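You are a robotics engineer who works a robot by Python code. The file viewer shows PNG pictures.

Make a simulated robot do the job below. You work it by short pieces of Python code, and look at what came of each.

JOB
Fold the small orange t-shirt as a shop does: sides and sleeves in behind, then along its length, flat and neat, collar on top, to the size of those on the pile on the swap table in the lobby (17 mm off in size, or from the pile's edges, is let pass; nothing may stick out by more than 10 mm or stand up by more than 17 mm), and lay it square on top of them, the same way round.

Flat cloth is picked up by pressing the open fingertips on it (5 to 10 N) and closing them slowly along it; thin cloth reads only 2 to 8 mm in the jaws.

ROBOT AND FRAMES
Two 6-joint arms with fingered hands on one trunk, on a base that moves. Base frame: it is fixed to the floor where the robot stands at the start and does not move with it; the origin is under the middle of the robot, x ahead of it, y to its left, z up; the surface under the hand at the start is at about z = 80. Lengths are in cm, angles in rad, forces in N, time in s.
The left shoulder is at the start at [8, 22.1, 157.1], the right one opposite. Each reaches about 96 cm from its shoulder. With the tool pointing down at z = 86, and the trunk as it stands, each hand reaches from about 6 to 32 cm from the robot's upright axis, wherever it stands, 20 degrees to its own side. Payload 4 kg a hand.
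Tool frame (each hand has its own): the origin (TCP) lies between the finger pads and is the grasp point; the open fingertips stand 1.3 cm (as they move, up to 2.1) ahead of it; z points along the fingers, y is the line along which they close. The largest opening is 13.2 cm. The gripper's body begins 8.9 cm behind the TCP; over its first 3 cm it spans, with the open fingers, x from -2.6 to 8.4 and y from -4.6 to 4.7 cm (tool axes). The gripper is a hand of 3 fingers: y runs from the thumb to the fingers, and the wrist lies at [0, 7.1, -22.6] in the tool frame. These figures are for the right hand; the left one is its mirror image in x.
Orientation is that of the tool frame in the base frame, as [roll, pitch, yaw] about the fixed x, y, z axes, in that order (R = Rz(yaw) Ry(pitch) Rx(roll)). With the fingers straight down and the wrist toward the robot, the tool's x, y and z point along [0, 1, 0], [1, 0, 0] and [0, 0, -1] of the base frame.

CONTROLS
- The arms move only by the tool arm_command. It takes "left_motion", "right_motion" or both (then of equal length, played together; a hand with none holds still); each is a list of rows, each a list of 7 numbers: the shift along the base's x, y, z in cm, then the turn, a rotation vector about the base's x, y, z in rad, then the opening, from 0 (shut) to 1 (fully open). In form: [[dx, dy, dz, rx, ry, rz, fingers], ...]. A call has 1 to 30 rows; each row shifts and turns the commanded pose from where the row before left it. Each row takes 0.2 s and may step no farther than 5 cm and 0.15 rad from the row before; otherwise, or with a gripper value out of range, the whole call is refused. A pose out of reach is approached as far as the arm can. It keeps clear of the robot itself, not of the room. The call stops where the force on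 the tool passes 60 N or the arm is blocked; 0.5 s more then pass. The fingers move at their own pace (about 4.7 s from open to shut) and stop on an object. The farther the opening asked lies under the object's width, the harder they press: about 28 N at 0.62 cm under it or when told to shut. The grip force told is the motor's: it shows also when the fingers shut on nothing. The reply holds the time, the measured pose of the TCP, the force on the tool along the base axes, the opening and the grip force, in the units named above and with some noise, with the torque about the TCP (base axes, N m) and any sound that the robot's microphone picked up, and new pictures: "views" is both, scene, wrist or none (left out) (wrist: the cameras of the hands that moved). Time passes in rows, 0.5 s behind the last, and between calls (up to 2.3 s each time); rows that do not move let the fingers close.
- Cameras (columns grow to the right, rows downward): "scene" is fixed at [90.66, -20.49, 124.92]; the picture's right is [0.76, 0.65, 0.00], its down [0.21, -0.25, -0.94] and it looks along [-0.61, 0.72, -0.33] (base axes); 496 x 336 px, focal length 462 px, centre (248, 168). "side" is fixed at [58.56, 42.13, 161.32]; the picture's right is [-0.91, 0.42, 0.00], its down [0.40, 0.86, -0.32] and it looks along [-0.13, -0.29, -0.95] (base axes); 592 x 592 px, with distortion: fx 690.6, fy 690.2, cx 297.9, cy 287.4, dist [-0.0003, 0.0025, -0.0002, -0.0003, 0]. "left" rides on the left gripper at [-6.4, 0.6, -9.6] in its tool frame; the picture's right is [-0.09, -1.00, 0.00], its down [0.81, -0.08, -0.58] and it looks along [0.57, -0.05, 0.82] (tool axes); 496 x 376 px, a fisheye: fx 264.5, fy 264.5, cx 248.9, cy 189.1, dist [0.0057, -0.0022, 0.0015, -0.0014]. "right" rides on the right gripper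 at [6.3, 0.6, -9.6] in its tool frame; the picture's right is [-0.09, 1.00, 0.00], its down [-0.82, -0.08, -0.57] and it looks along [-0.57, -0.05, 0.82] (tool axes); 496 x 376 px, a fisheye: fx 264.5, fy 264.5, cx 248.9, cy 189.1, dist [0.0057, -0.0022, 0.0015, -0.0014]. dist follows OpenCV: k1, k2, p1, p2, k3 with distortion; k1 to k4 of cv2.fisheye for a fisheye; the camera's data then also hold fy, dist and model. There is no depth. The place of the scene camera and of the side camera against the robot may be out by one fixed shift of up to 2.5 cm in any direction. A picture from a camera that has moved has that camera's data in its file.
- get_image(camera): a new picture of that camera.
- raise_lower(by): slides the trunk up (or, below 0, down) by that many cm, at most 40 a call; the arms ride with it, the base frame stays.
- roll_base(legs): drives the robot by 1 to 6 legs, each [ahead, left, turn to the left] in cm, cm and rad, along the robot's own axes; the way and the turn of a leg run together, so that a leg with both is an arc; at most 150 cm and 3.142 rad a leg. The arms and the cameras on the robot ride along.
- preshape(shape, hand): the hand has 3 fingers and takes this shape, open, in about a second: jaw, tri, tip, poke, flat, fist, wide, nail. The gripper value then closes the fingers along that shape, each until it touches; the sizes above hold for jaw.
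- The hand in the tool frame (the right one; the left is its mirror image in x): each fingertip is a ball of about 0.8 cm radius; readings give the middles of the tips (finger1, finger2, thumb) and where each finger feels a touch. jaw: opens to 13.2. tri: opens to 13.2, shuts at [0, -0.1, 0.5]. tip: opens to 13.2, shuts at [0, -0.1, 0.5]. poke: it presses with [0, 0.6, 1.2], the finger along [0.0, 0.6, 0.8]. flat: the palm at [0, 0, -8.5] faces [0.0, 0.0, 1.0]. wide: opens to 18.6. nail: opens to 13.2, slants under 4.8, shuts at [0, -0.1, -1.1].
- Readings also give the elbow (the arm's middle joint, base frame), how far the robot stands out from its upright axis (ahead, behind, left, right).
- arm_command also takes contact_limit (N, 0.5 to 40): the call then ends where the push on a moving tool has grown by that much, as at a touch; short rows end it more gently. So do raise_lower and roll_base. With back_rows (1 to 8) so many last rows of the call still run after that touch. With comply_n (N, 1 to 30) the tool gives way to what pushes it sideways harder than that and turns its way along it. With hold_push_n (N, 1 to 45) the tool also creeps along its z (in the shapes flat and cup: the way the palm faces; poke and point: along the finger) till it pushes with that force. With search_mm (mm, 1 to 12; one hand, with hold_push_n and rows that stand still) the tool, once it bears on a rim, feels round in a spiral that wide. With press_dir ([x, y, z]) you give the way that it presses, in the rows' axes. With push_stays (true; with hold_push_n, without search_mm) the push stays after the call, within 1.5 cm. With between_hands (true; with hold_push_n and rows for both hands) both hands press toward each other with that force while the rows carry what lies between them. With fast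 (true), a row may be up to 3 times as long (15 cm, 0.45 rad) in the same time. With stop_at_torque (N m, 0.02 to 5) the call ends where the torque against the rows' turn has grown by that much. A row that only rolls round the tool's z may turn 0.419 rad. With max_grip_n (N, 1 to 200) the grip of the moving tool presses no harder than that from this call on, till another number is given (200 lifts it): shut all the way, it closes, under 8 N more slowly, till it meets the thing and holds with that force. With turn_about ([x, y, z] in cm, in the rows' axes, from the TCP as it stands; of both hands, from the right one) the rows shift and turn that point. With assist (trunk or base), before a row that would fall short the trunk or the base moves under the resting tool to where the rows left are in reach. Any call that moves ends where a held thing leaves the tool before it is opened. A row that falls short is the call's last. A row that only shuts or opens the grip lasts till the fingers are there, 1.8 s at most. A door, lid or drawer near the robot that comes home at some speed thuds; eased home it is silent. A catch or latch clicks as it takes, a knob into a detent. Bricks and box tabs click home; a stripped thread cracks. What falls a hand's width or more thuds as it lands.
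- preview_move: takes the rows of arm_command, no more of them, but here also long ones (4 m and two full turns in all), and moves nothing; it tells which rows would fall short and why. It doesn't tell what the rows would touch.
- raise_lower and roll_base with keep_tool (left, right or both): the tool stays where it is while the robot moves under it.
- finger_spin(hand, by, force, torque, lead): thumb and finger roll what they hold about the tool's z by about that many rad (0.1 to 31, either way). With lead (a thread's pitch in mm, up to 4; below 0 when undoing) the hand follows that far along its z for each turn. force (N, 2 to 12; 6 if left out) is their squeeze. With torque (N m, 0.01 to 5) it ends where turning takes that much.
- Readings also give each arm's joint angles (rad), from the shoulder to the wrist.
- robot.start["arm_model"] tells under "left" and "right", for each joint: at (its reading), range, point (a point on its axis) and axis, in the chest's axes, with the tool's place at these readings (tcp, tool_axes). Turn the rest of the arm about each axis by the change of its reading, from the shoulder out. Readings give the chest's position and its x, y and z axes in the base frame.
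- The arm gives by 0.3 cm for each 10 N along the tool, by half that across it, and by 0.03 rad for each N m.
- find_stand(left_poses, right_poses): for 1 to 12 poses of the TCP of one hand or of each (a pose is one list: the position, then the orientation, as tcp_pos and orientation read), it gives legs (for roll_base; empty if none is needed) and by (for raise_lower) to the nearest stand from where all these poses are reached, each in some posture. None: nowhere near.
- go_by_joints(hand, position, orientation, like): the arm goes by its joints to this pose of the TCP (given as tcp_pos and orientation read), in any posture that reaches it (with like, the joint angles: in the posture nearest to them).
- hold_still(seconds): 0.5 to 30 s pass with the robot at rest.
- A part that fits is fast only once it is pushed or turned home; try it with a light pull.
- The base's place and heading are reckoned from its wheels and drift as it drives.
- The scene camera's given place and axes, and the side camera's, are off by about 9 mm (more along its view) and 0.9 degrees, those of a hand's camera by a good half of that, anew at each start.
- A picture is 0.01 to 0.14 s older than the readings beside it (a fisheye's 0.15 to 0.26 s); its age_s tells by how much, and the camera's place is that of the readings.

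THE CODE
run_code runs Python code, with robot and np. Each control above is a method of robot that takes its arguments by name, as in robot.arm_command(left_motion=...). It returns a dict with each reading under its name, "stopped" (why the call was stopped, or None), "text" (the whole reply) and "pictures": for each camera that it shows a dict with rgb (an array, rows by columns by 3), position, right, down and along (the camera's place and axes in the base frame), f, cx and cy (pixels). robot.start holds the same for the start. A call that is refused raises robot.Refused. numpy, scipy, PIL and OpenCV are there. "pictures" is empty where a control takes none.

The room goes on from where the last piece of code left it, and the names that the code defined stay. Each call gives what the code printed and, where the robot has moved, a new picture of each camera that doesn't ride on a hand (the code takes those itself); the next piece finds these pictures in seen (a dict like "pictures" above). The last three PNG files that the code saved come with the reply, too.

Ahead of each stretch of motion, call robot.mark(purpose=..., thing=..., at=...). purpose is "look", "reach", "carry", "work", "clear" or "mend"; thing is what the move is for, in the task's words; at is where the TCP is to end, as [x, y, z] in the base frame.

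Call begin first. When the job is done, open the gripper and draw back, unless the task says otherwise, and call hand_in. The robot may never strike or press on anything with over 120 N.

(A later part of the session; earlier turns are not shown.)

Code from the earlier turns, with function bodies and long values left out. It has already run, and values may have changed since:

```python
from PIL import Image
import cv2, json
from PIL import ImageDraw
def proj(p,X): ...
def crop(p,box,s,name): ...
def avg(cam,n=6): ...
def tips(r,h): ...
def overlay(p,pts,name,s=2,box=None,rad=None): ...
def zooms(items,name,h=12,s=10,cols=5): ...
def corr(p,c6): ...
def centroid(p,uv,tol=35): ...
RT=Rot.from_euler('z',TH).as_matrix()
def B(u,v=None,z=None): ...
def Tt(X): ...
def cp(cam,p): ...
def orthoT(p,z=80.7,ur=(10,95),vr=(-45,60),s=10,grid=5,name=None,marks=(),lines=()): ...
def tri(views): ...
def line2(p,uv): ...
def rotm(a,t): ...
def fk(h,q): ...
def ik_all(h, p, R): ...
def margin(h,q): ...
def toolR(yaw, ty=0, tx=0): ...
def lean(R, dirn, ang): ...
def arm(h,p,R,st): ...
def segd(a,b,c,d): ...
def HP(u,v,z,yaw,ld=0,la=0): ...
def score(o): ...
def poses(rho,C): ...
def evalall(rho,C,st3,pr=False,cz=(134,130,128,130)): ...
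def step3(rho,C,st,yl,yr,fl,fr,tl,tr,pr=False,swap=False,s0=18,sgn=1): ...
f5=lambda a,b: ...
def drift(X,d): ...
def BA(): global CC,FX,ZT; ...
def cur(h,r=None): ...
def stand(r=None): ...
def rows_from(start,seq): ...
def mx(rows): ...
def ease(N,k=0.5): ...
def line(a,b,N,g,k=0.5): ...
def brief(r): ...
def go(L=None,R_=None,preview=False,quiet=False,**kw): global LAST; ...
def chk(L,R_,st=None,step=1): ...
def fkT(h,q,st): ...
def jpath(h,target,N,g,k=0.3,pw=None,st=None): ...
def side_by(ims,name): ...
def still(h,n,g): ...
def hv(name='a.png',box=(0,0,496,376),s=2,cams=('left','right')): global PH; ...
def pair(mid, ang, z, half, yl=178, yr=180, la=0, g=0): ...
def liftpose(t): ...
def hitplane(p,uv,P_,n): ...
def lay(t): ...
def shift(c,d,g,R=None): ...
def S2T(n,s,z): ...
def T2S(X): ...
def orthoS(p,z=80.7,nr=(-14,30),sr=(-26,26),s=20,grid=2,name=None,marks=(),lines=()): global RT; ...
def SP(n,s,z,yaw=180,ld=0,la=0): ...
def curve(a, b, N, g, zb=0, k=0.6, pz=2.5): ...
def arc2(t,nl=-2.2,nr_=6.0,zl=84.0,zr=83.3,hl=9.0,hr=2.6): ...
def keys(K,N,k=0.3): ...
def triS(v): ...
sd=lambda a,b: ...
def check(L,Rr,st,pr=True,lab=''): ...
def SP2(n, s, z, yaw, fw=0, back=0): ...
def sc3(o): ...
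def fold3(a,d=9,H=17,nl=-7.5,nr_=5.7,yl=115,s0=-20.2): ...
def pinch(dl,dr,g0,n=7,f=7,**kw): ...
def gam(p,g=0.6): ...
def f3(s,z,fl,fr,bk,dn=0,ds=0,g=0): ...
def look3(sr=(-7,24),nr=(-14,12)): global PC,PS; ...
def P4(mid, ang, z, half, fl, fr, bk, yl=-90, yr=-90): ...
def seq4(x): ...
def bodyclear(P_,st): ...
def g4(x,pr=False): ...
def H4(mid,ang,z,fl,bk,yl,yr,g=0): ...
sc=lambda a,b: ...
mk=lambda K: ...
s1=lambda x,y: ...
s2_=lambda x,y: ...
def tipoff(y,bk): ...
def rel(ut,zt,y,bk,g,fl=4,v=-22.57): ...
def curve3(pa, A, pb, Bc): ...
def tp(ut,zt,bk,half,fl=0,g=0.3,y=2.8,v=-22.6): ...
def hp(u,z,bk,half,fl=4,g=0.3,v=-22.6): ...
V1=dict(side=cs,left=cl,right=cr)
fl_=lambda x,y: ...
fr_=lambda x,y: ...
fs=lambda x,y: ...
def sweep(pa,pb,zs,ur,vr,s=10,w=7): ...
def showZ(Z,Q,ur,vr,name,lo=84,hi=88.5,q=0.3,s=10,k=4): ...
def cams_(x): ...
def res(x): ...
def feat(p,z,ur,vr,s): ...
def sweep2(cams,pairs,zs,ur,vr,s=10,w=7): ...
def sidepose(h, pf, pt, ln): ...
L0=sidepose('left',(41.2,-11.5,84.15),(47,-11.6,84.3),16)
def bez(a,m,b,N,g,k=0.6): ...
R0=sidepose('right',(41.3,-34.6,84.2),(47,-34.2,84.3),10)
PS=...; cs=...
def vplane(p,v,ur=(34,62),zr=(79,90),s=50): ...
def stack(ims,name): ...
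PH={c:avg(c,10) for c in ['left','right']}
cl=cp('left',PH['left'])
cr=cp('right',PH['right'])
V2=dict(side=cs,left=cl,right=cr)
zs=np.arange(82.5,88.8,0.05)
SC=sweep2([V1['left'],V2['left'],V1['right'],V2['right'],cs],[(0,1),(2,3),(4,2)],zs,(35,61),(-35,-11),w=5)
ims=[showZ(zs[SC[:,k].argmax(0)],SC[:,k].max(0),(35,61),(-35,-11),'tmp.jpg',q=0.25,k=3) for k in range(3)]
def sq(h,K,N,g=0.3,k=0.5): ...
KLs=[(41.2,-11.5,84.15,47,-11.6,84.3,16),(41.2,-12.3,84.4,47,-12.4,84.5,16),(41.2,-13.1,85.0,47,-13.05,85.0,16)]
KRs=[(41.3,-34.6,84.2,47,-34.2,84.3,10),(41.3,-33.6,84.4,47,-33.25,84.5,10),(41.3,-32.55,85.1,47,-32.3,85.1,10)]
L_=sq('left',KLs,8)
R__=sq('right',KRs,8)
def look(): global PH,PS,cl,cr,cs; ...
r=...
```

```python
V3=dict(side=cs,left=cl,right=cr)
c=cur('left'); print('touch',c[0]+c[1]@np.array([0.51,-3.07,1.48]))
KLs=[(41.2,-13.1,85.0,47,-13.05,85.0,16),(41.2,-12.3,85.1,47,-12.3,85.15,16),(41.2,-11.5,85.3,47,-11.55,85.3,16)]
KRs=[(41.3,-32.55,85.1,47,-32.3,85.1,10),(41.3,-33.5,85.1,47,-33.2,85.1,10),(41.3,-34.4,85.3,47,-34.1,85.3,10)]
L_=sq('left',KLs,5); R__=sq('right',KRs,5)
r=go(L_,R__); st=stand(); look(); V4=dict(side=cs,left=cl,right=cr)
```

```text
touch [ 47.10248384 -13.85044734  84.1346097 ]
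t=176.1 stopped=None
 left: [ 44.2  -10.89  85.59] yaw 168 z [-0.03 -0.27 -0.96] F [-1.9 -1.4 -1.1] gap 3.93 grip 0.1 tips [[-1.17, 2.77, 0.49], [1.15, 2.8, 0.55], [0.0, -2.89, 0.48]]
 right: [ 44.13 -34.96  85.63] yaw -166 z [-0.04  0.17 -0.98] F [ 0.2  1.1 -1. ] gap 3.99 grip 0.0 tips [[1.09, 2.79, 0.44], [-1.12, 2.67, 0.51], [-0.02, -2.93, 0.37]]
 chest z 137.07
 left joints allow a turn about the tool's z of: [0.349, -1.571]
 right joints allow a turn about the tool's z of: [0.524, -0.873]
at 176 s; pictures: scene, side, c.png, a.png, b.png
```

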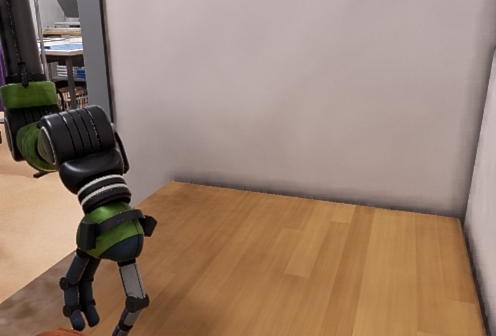

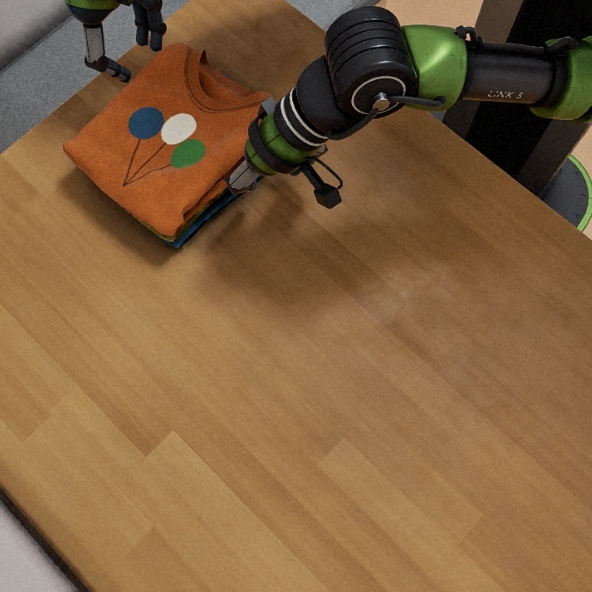

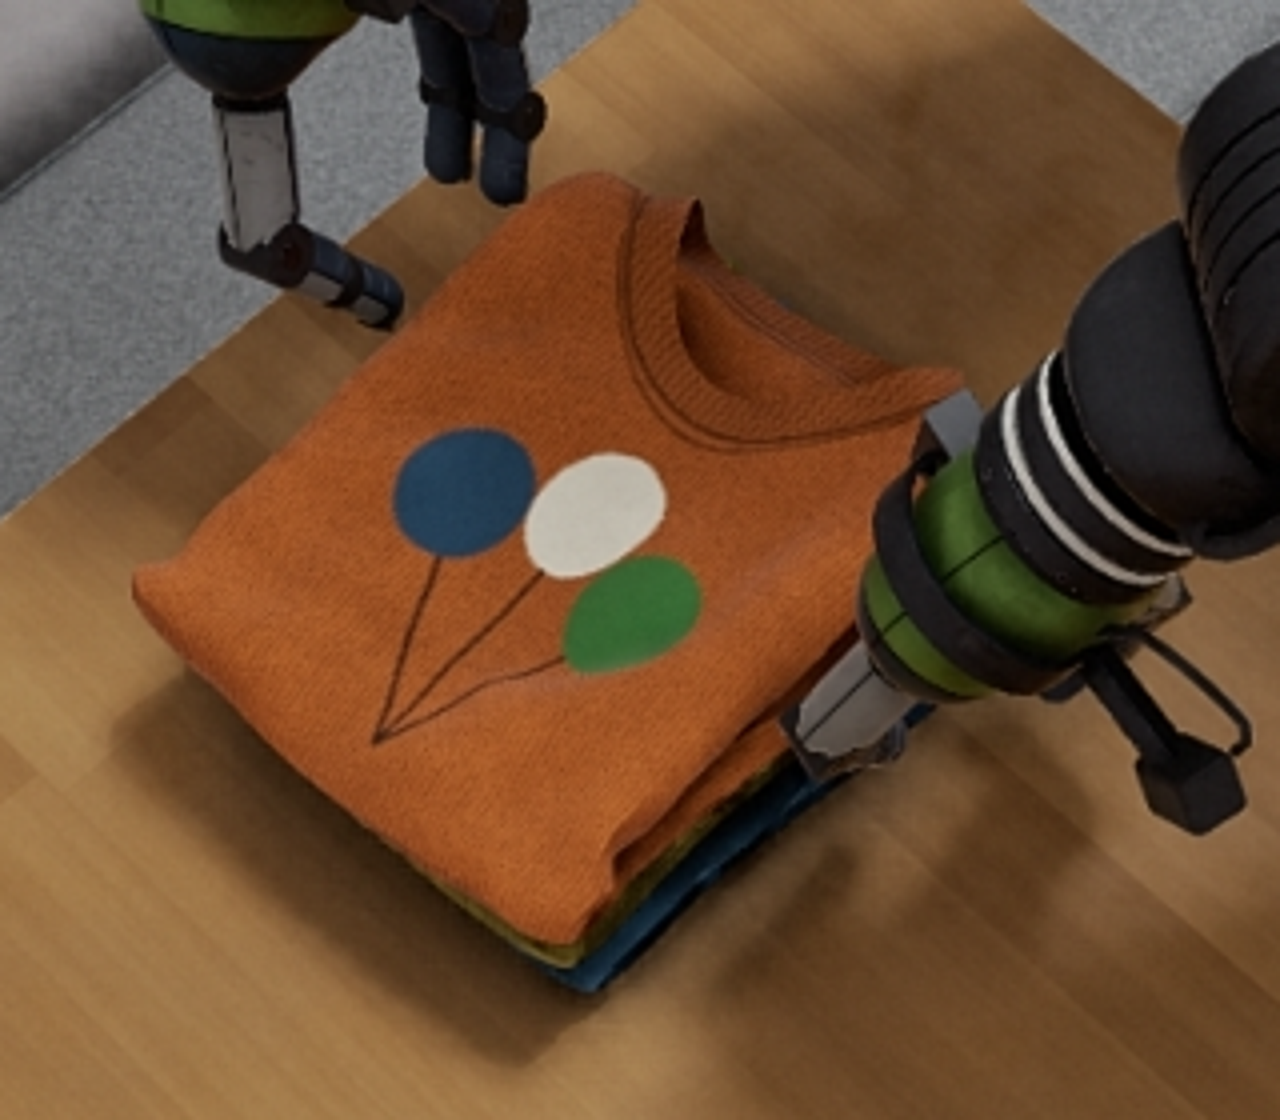

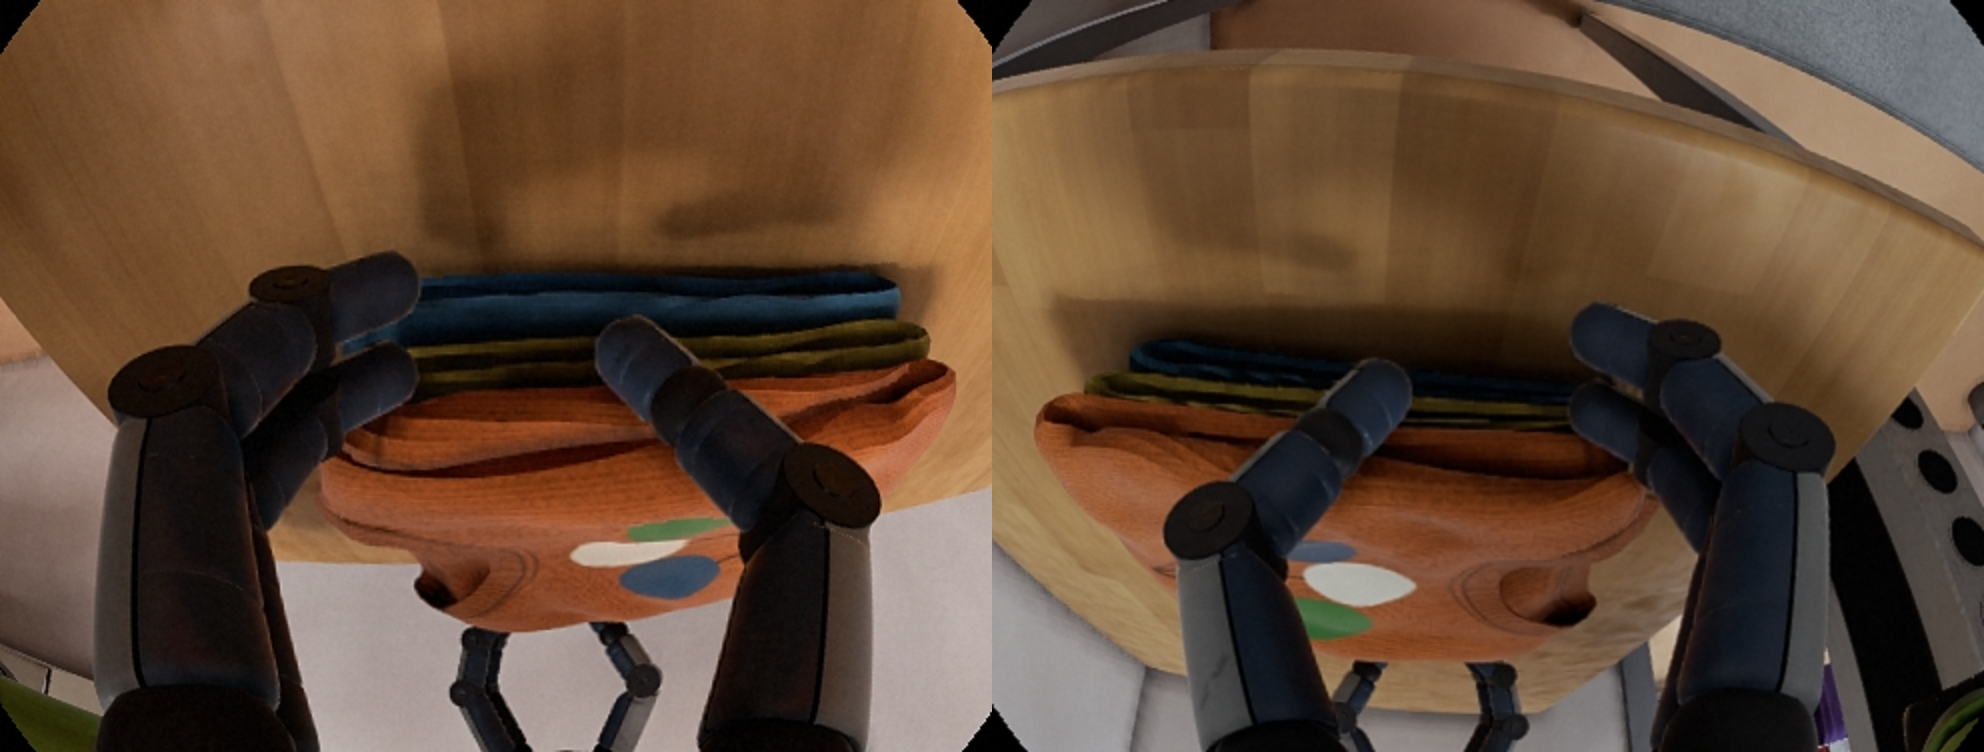

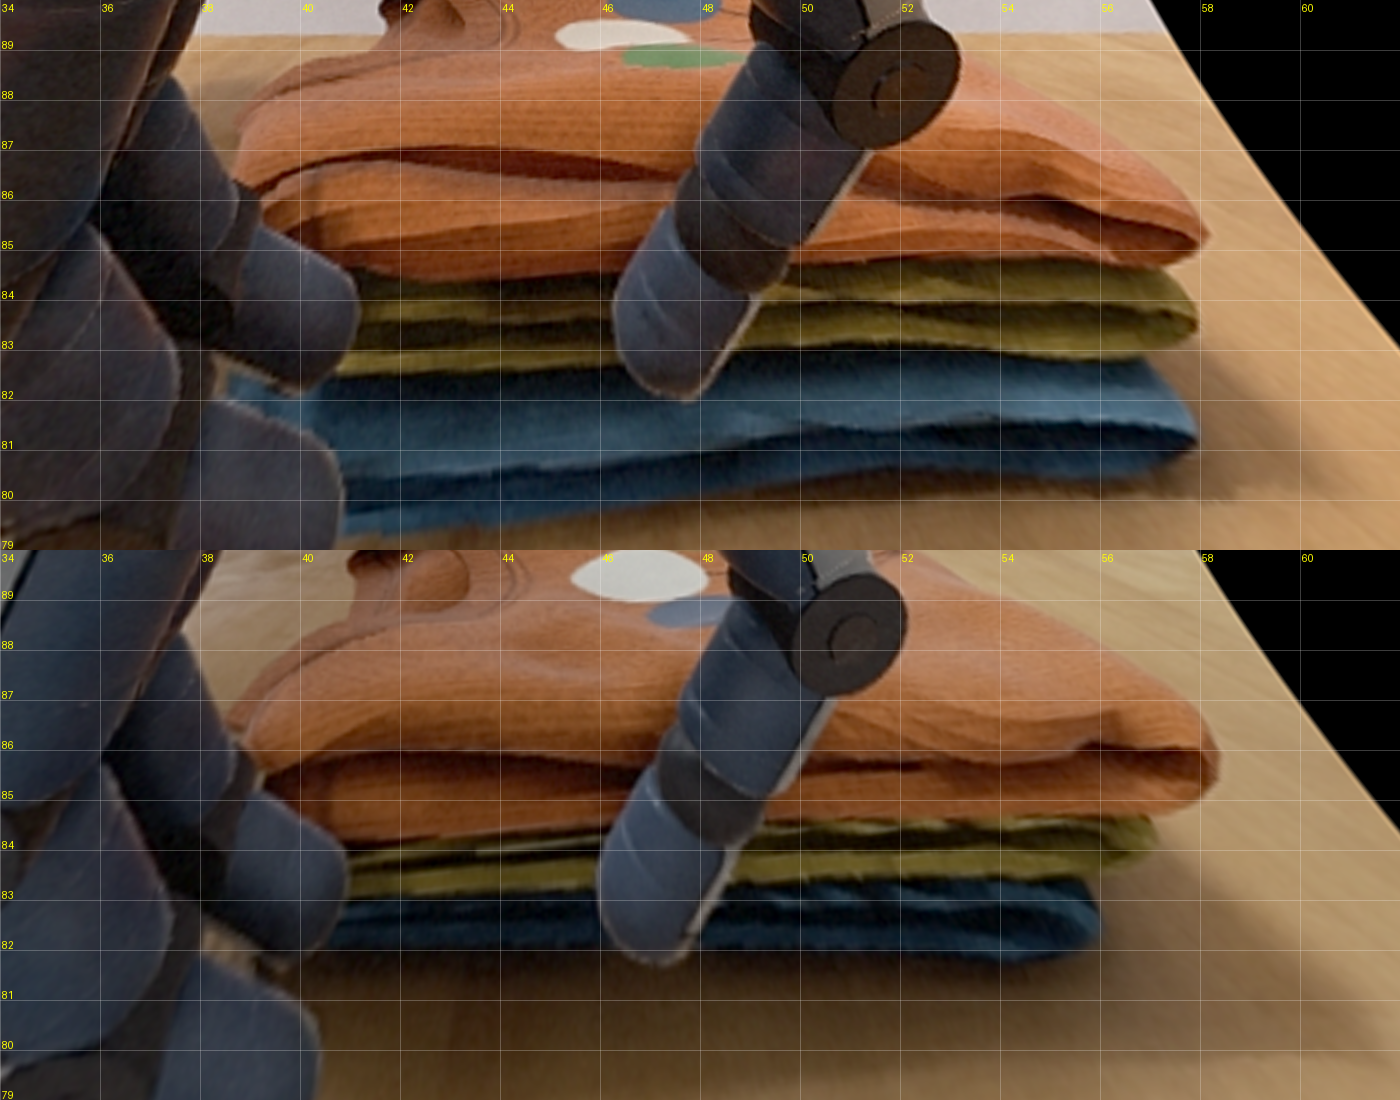

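```python
KLs=[(41.2,-11.5,85.3,47,-11.55,85.3,16),(41.2,-11.9,85.3,47,-11.95,85.35,16),(41.2,-12.2,85.3,47,-12.25,85.4,16)]
KRs=[(41.3,-34.4,85.3,47,-34.1,85.3,10),(41.5,-33.1,85.35,47.2,-32.9,85.4,7),(41.7,-31.8,85.4,47.4,-31.75,85.45,5)]
L_=sq('left',KLs,8); R__=sq('right',KRs,8)
chk(L_,R__); r=go(L_,R__,preview=True)
if 'every row is in reach' in r['text']:
    r=go(L_,R__); st=stand(); look(); V5=dict(side=cs,left=cl,right=cr)
```

```text
marg [0.42 0.46] ext [-20.3 -27.7] arms/wall/tab [15.1 21.3 12.8]
{'left_motion': (np.float64(0.11), np.float64(0.005)), 'right_motion': (np.float64(0.4), np.float64(0.016))}
every row is in reach
left fingertips at the last pose, as now bent (base frame): [[42.5, 5.8, 84.8], [42.8, 3.5, 85.4], [48.3, 5.5, 85.3]]
right fingertips at the last pose, as now bent (base frame): [[51.6, -16.5, 85.2], [50.4, -14.4, 85.4], [55.7, -12.4, 85.5]]
t=178.0 stopped=None
 left: [ 44.13 -11.58  85.66] yaw 168 z [-0.02 -0.28 -0.96] F [-2.  -0.8 -1.3] gap 3.93 grip 0.1 tips [[-1.17, 2.77, 0.49], [1.15, 2.8, 0.55], [0.0, -2.89, 0.48]]
 right: [ 44.58 -32.41  85.84] yaw -168 z [-0.01  0.09 -1.  ] F [-0.3  0.1 -0.3] gap 3.99 grip 0.0 tips [[1.09, 2.79, 0.44], [-1.12, 2.67, 0.51], [-0.02, -2.93, 0.37]]
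 chest z 137.07
 left joints allow a turn about the tool's z of: [0.349, -1.571]
 right joints allow a turn about the tool's z of: [0.349, -1.047]
at 178 s; pictures: scene, side, c.png, a.png, b.png
```

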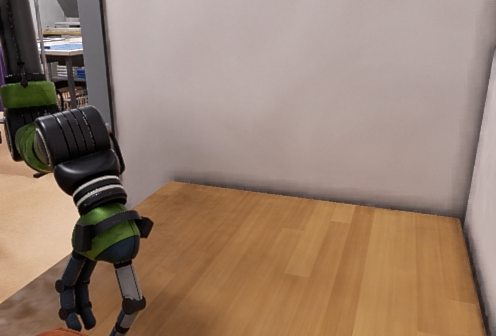

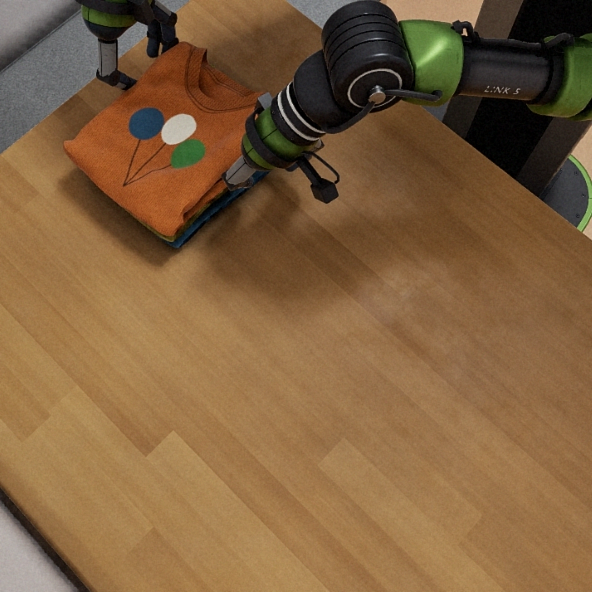

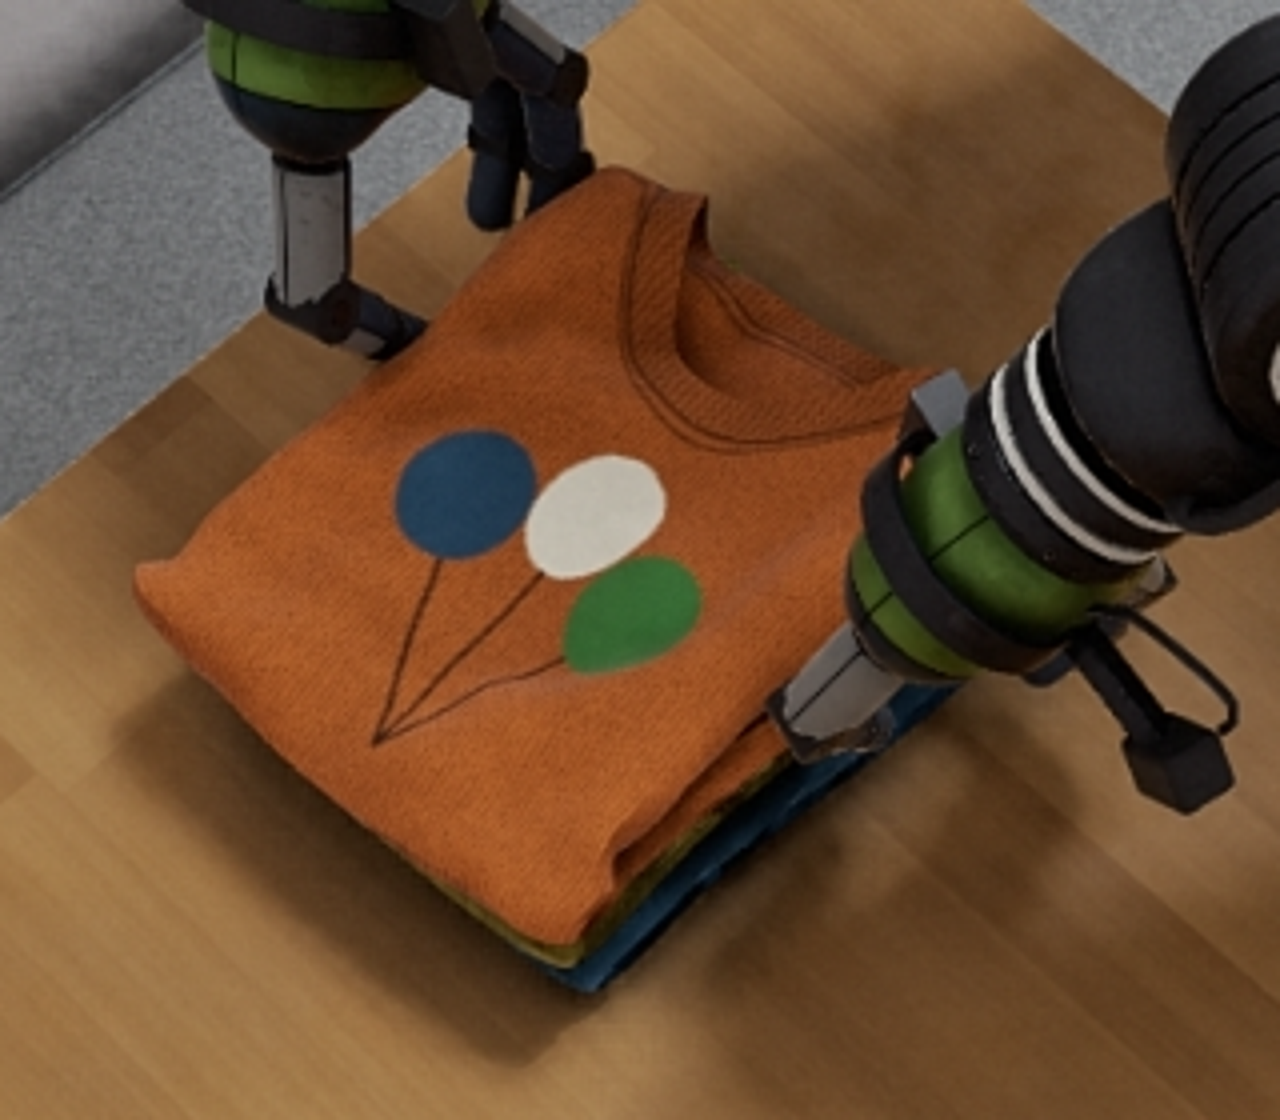

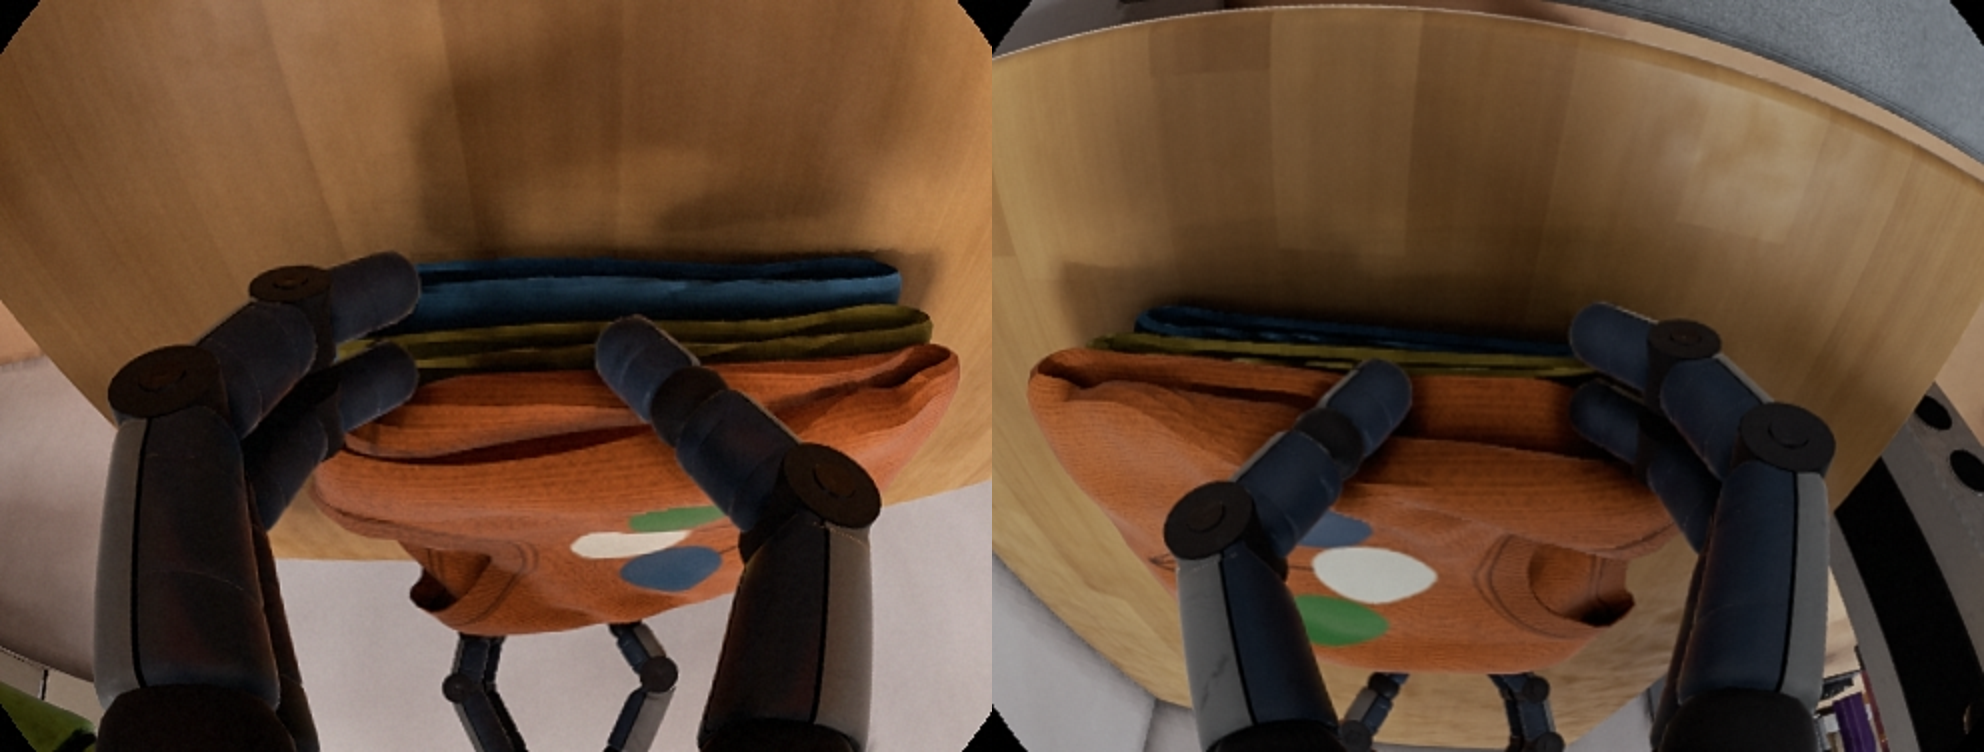

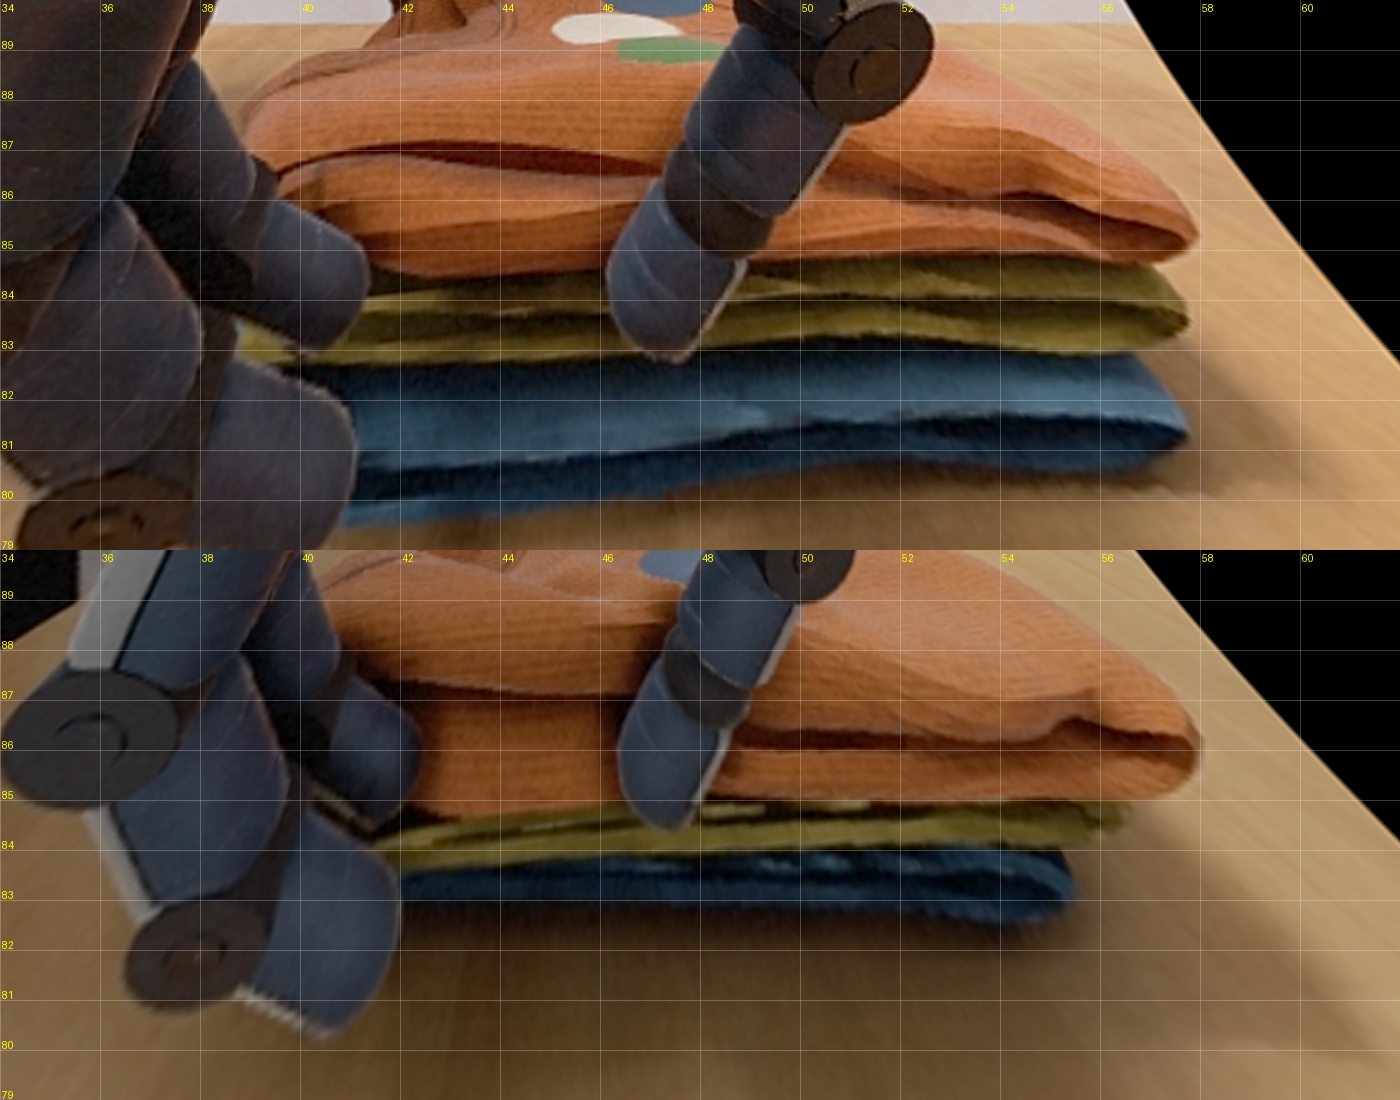

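```python
KLs=[(41.2,-12.2,85.3,47,-12.25,85.4,16),(41.2,-12.9,85.4,47,-12.85,85.5,16),(41.2,-13.6,85.75,47,-13.45,85.75,16)]
L1_=sq('left',KLs,6); cR=cur('right'); R1_=[(cR[0],cR[1],0.3)]*6
KLs=[(41.2,-13.6,85.75,47,-13.45,85.75,16),(41.2,-12.6,85.6,47,-12.55,85.6,16),(41.2,-11.5,85.6,47,-11.55,85.6,16)]
KRs=[(41.7,-31.8,85.4,47.4,-31.75,85.45,5),(41.5,-33.1,85.35,47.2,-32.9,85.4,7),(41.3,-34.4,85.4,47,-34.1,85.4,10)]
L_=L1_+L1_[-1:]+sq('left',KLs,7); R__=R1_+R1_[-1:]+sq('right',KRs,7)
r=go(L_,R__,preview=True)
if 'every row is in reach' in r['text']:
    r=go(L_,R__); st=stand(); look(); V6=dict(side=cs,left=cl,right=cr)
```

```text
{'left_motion': (np.float64(0.36), np.float64(0.009)), 'right_motion': (np.float64(0.46), np.float64(0.018))}
every row is in reach
left fingertips at the last pose, as now bent (base frame): [[42.3, 6.5, 85.0], [42.6, 4.2, 85.7], [48.0, 6.2, 85.6]]
right fingertips at the last pose, as now bent (base frame): [[52.2, -19.0, 85.0], [50.9, -17.0, 85.4], [56.2, -14.7, 85.4]]
t=181.3 stopped=None
 left: [ 44.23 -10.78  85.94] yaw 168 z [-0.03 -0.27 -0.96] F [-2.  -1.2 -0.8] gap 3.93 grip 0.1 tips [[-1.17, 2.77, 0.49], [1.15, 2.8, 0.55], [0.0, -2.89, 0.48]]
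 right: [ 44.2  -34.86  85.75] yaw -166 z [-0.03  0.17 -0.99] F [ 0.1  1.3 -0.6] gap 3.99 grip 0.1 tips [[1.09, 2.79, 0.44], [-1.12, 2.67, 0.51], [-0.02, -2.93, 0.37]]
 chest z 137.07
 left joints allow a turn about the tool's z of: [0.349, -1.571]
 right joints allow a turn about the tool's z of: [0.524, -0.873]
at 181 s; pictures: scene, side, c.png, a.png, b.png
```

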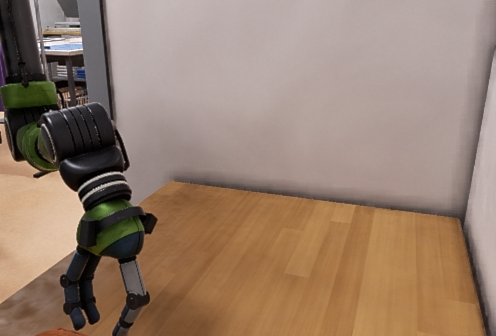

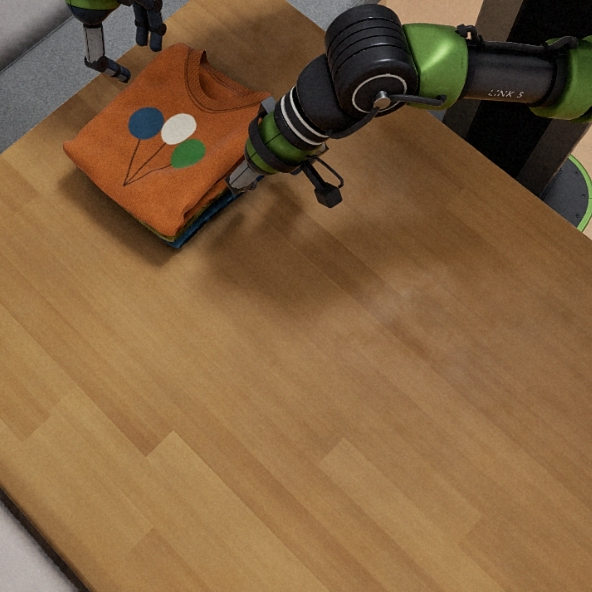

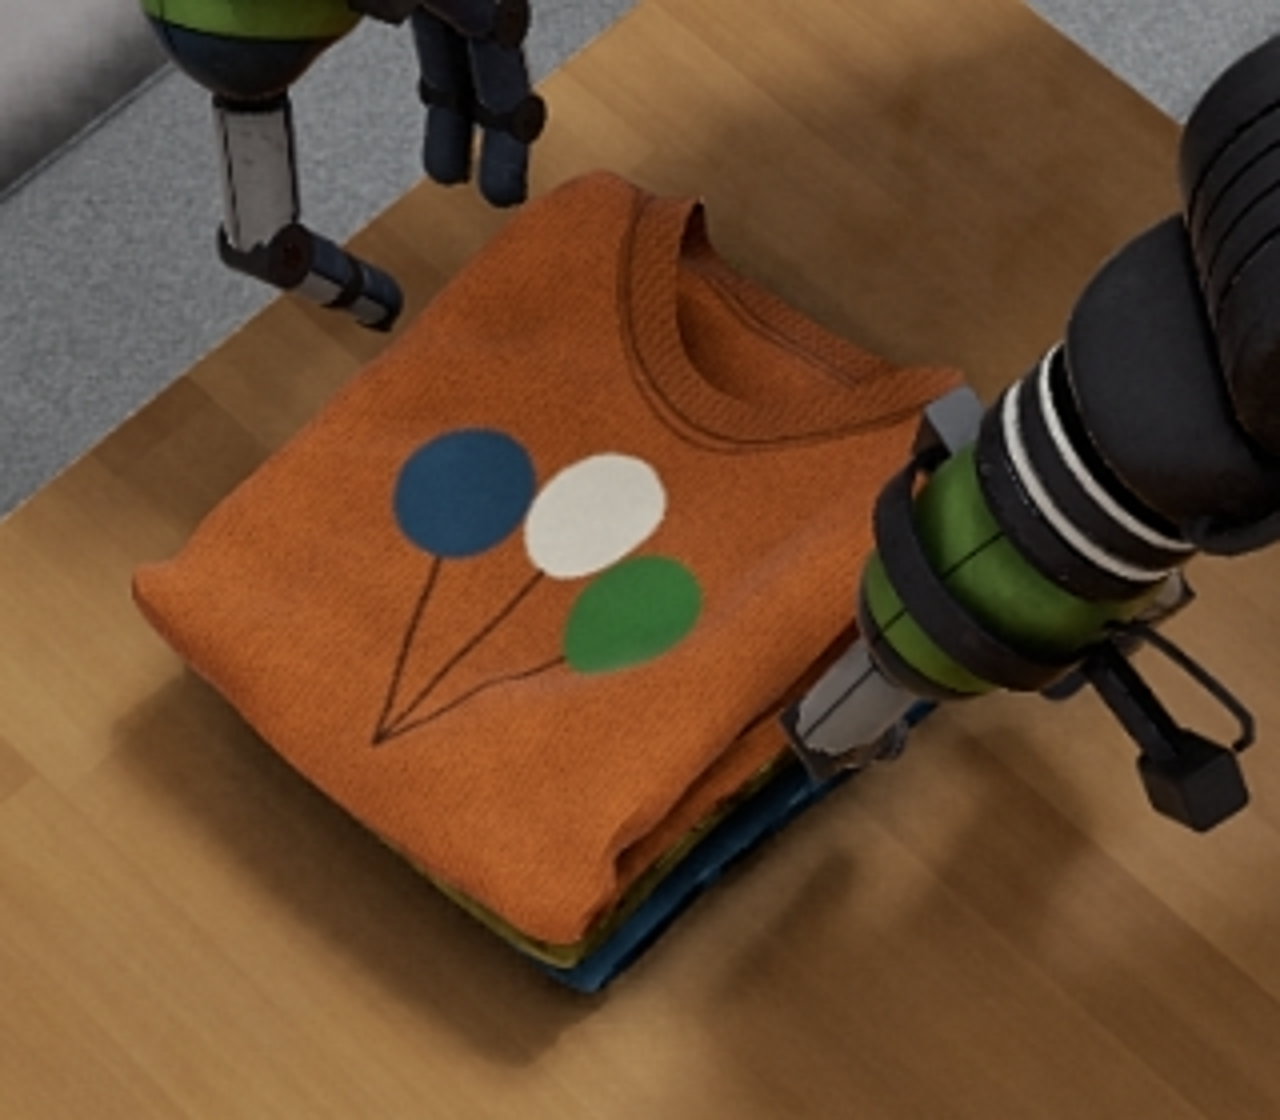

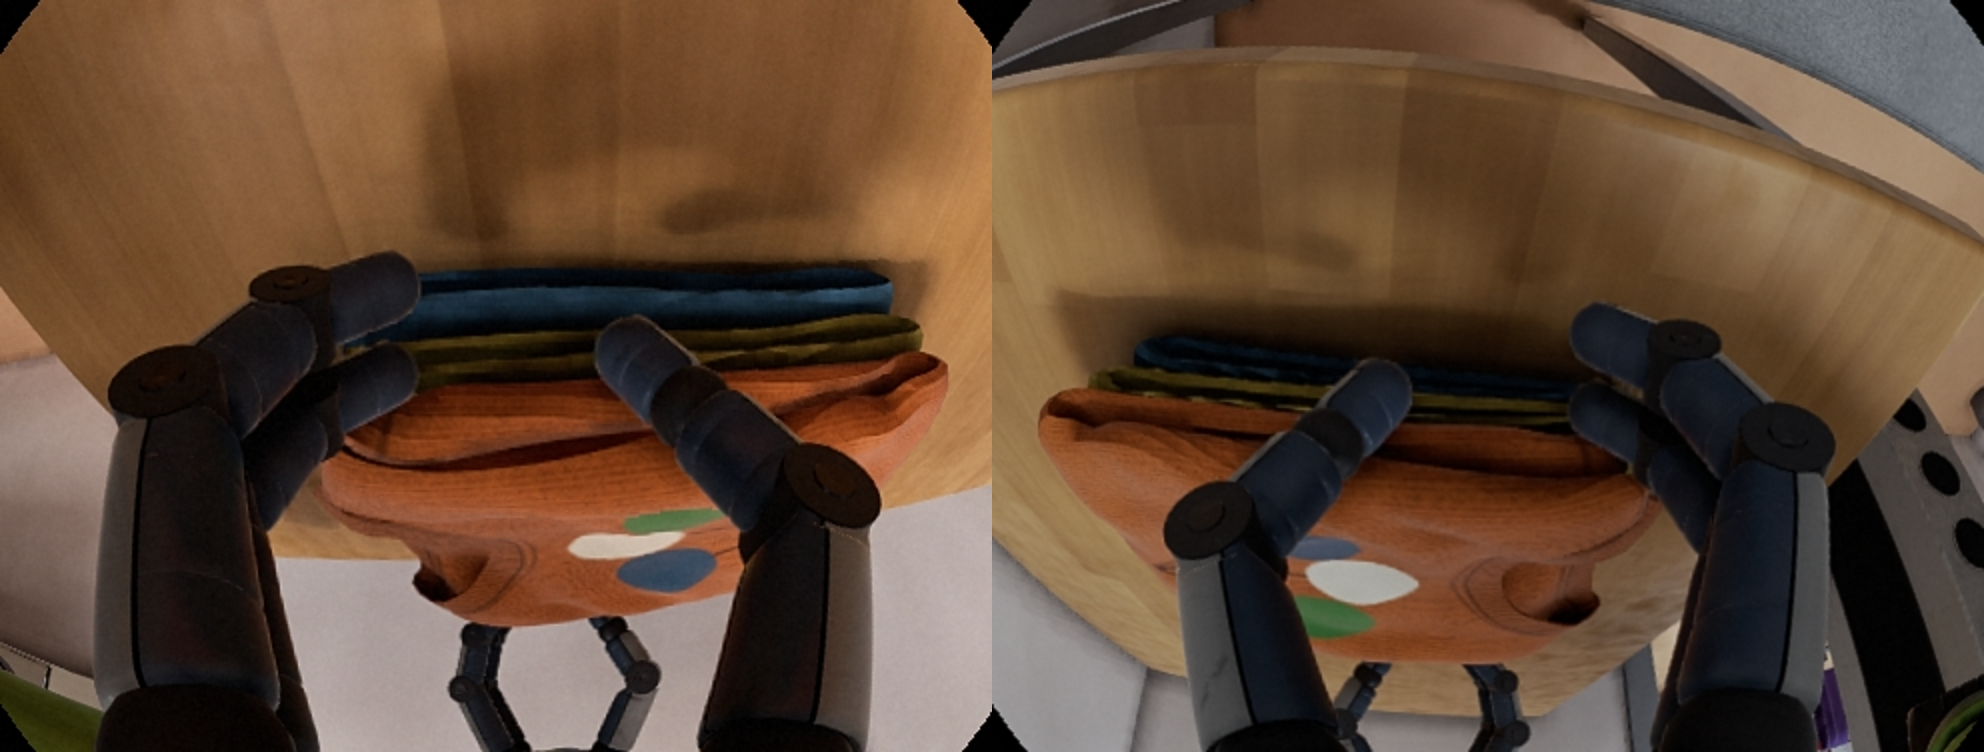

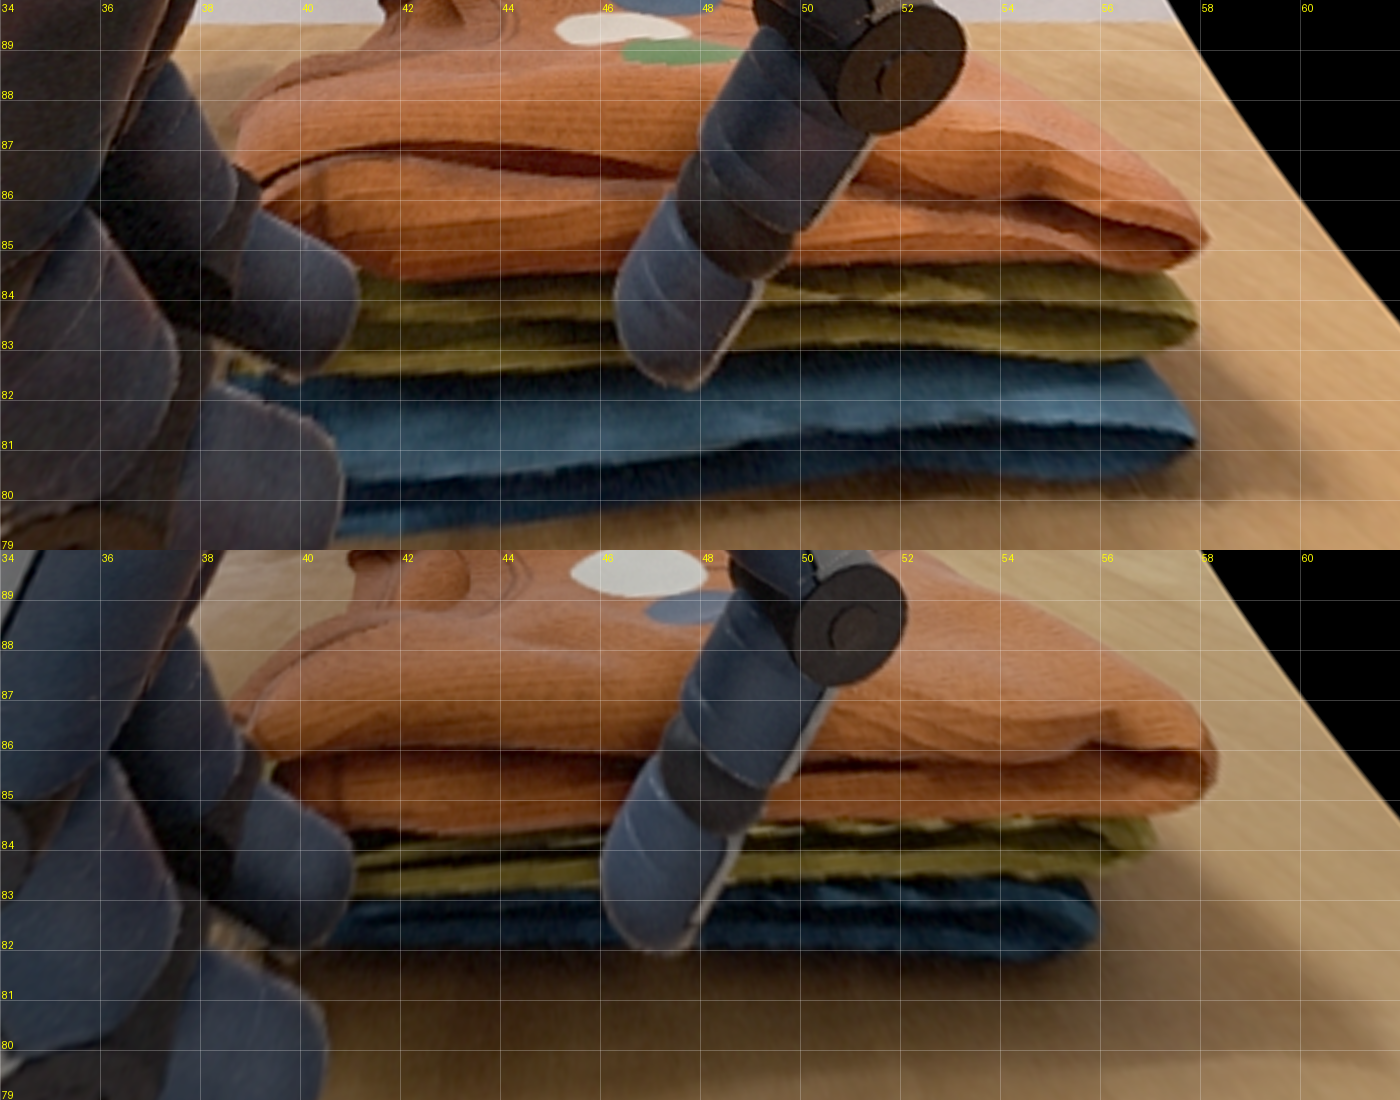

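```python
Le=HP(46,-12.5,99,172); Re=HP(46,-33,99,-167,90,4)
L_=bez(cur('left'),(44.5,-10,93),Le,10,0.3); R__=bez(cur('right'),(44.5,-35.5,93),Re,10,0.3)
chk(L_,R__); r=go(L_,R__,preview=True)
if 'every row is in reach' in r['text']:
    robot.mark(purpose='clear',thing='the folded orange t-shirt on the pile',at=[float(x) for x in B(*Le[0])])
    r=go(L_,R__); st=stand()
    PS=avg('side',10); crop(PS,(30,0,350,280),4,'c.png'); hv(); PH={c:avg(c,10) for c in ['left','right']}
    cs=cp('side',PS); cl=cp('left',PH['left']); cr=cp('right',PH['right']); V7=dict(side=cs,left=cl,right=cr)
    side_by([orthoT(gam(c,.8),85.3,(34,62),(-36,-10),36,1) for c in [cl,cr]],'b.png')
    print(Tt(cl['position']),Tt(cr['position']))
```

```text
marg [0.37 0.23] ext [-21.  -28.2] arms/wall/tab [10.8 21.3 12.8]
{'left_motion': (np.float64(1.77), np.float64(0.038)), 'right_motion': (np.float64(1.8), np.float64(0.014))}
every row is in reach
left fingertips at the last pose, as now bent (base frame): [[44.4, 5.5, 98.5], [45.0, 3.2, 98.5], [50.2, 5.6, 98.5]]
right fingertips at the last pose, as now bent (base frame): [[53.2, -16.6, 98.4], [51.9, -14.6, 98.5], [57.2, -12.4, 98.6]]
t=184.0 stopped=None
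 left: [ 46.01 -12.57  98.97] yaw 172 z [ 0. -0. -1.] F [-1.3 -0.6 -0.7] gap 3.93 grip 0.1 tips [[-1.17, 2.77, 0.49], [1.15, 2.8, 0.55], [0.0, -2.89, 0.48]]
 right: [ 45.97 -33.01  98.98] yaw -167 z [-0.    0.07 -1.  ] F [-0.1  0.5 -0.5] gap 3.99 grip 0.0 tips [[1.09, 2.79, 0.44], [-1.12, 2.67, 0.51], [-0.02, -2.93, 0.37]]
 chest z 137.07
 left joints allow a turn about the tool's z of: [0.349, -0.873]
 right joints allow a turn about the tool's z of: [0.349, -0.524]
[ 46.01663818  -6.69092088 108.66194898] [ 47.05360999 -41.20239504 108.64964881]
at 184 s; pictures: scene, side, c.png, a.png, b.png
```

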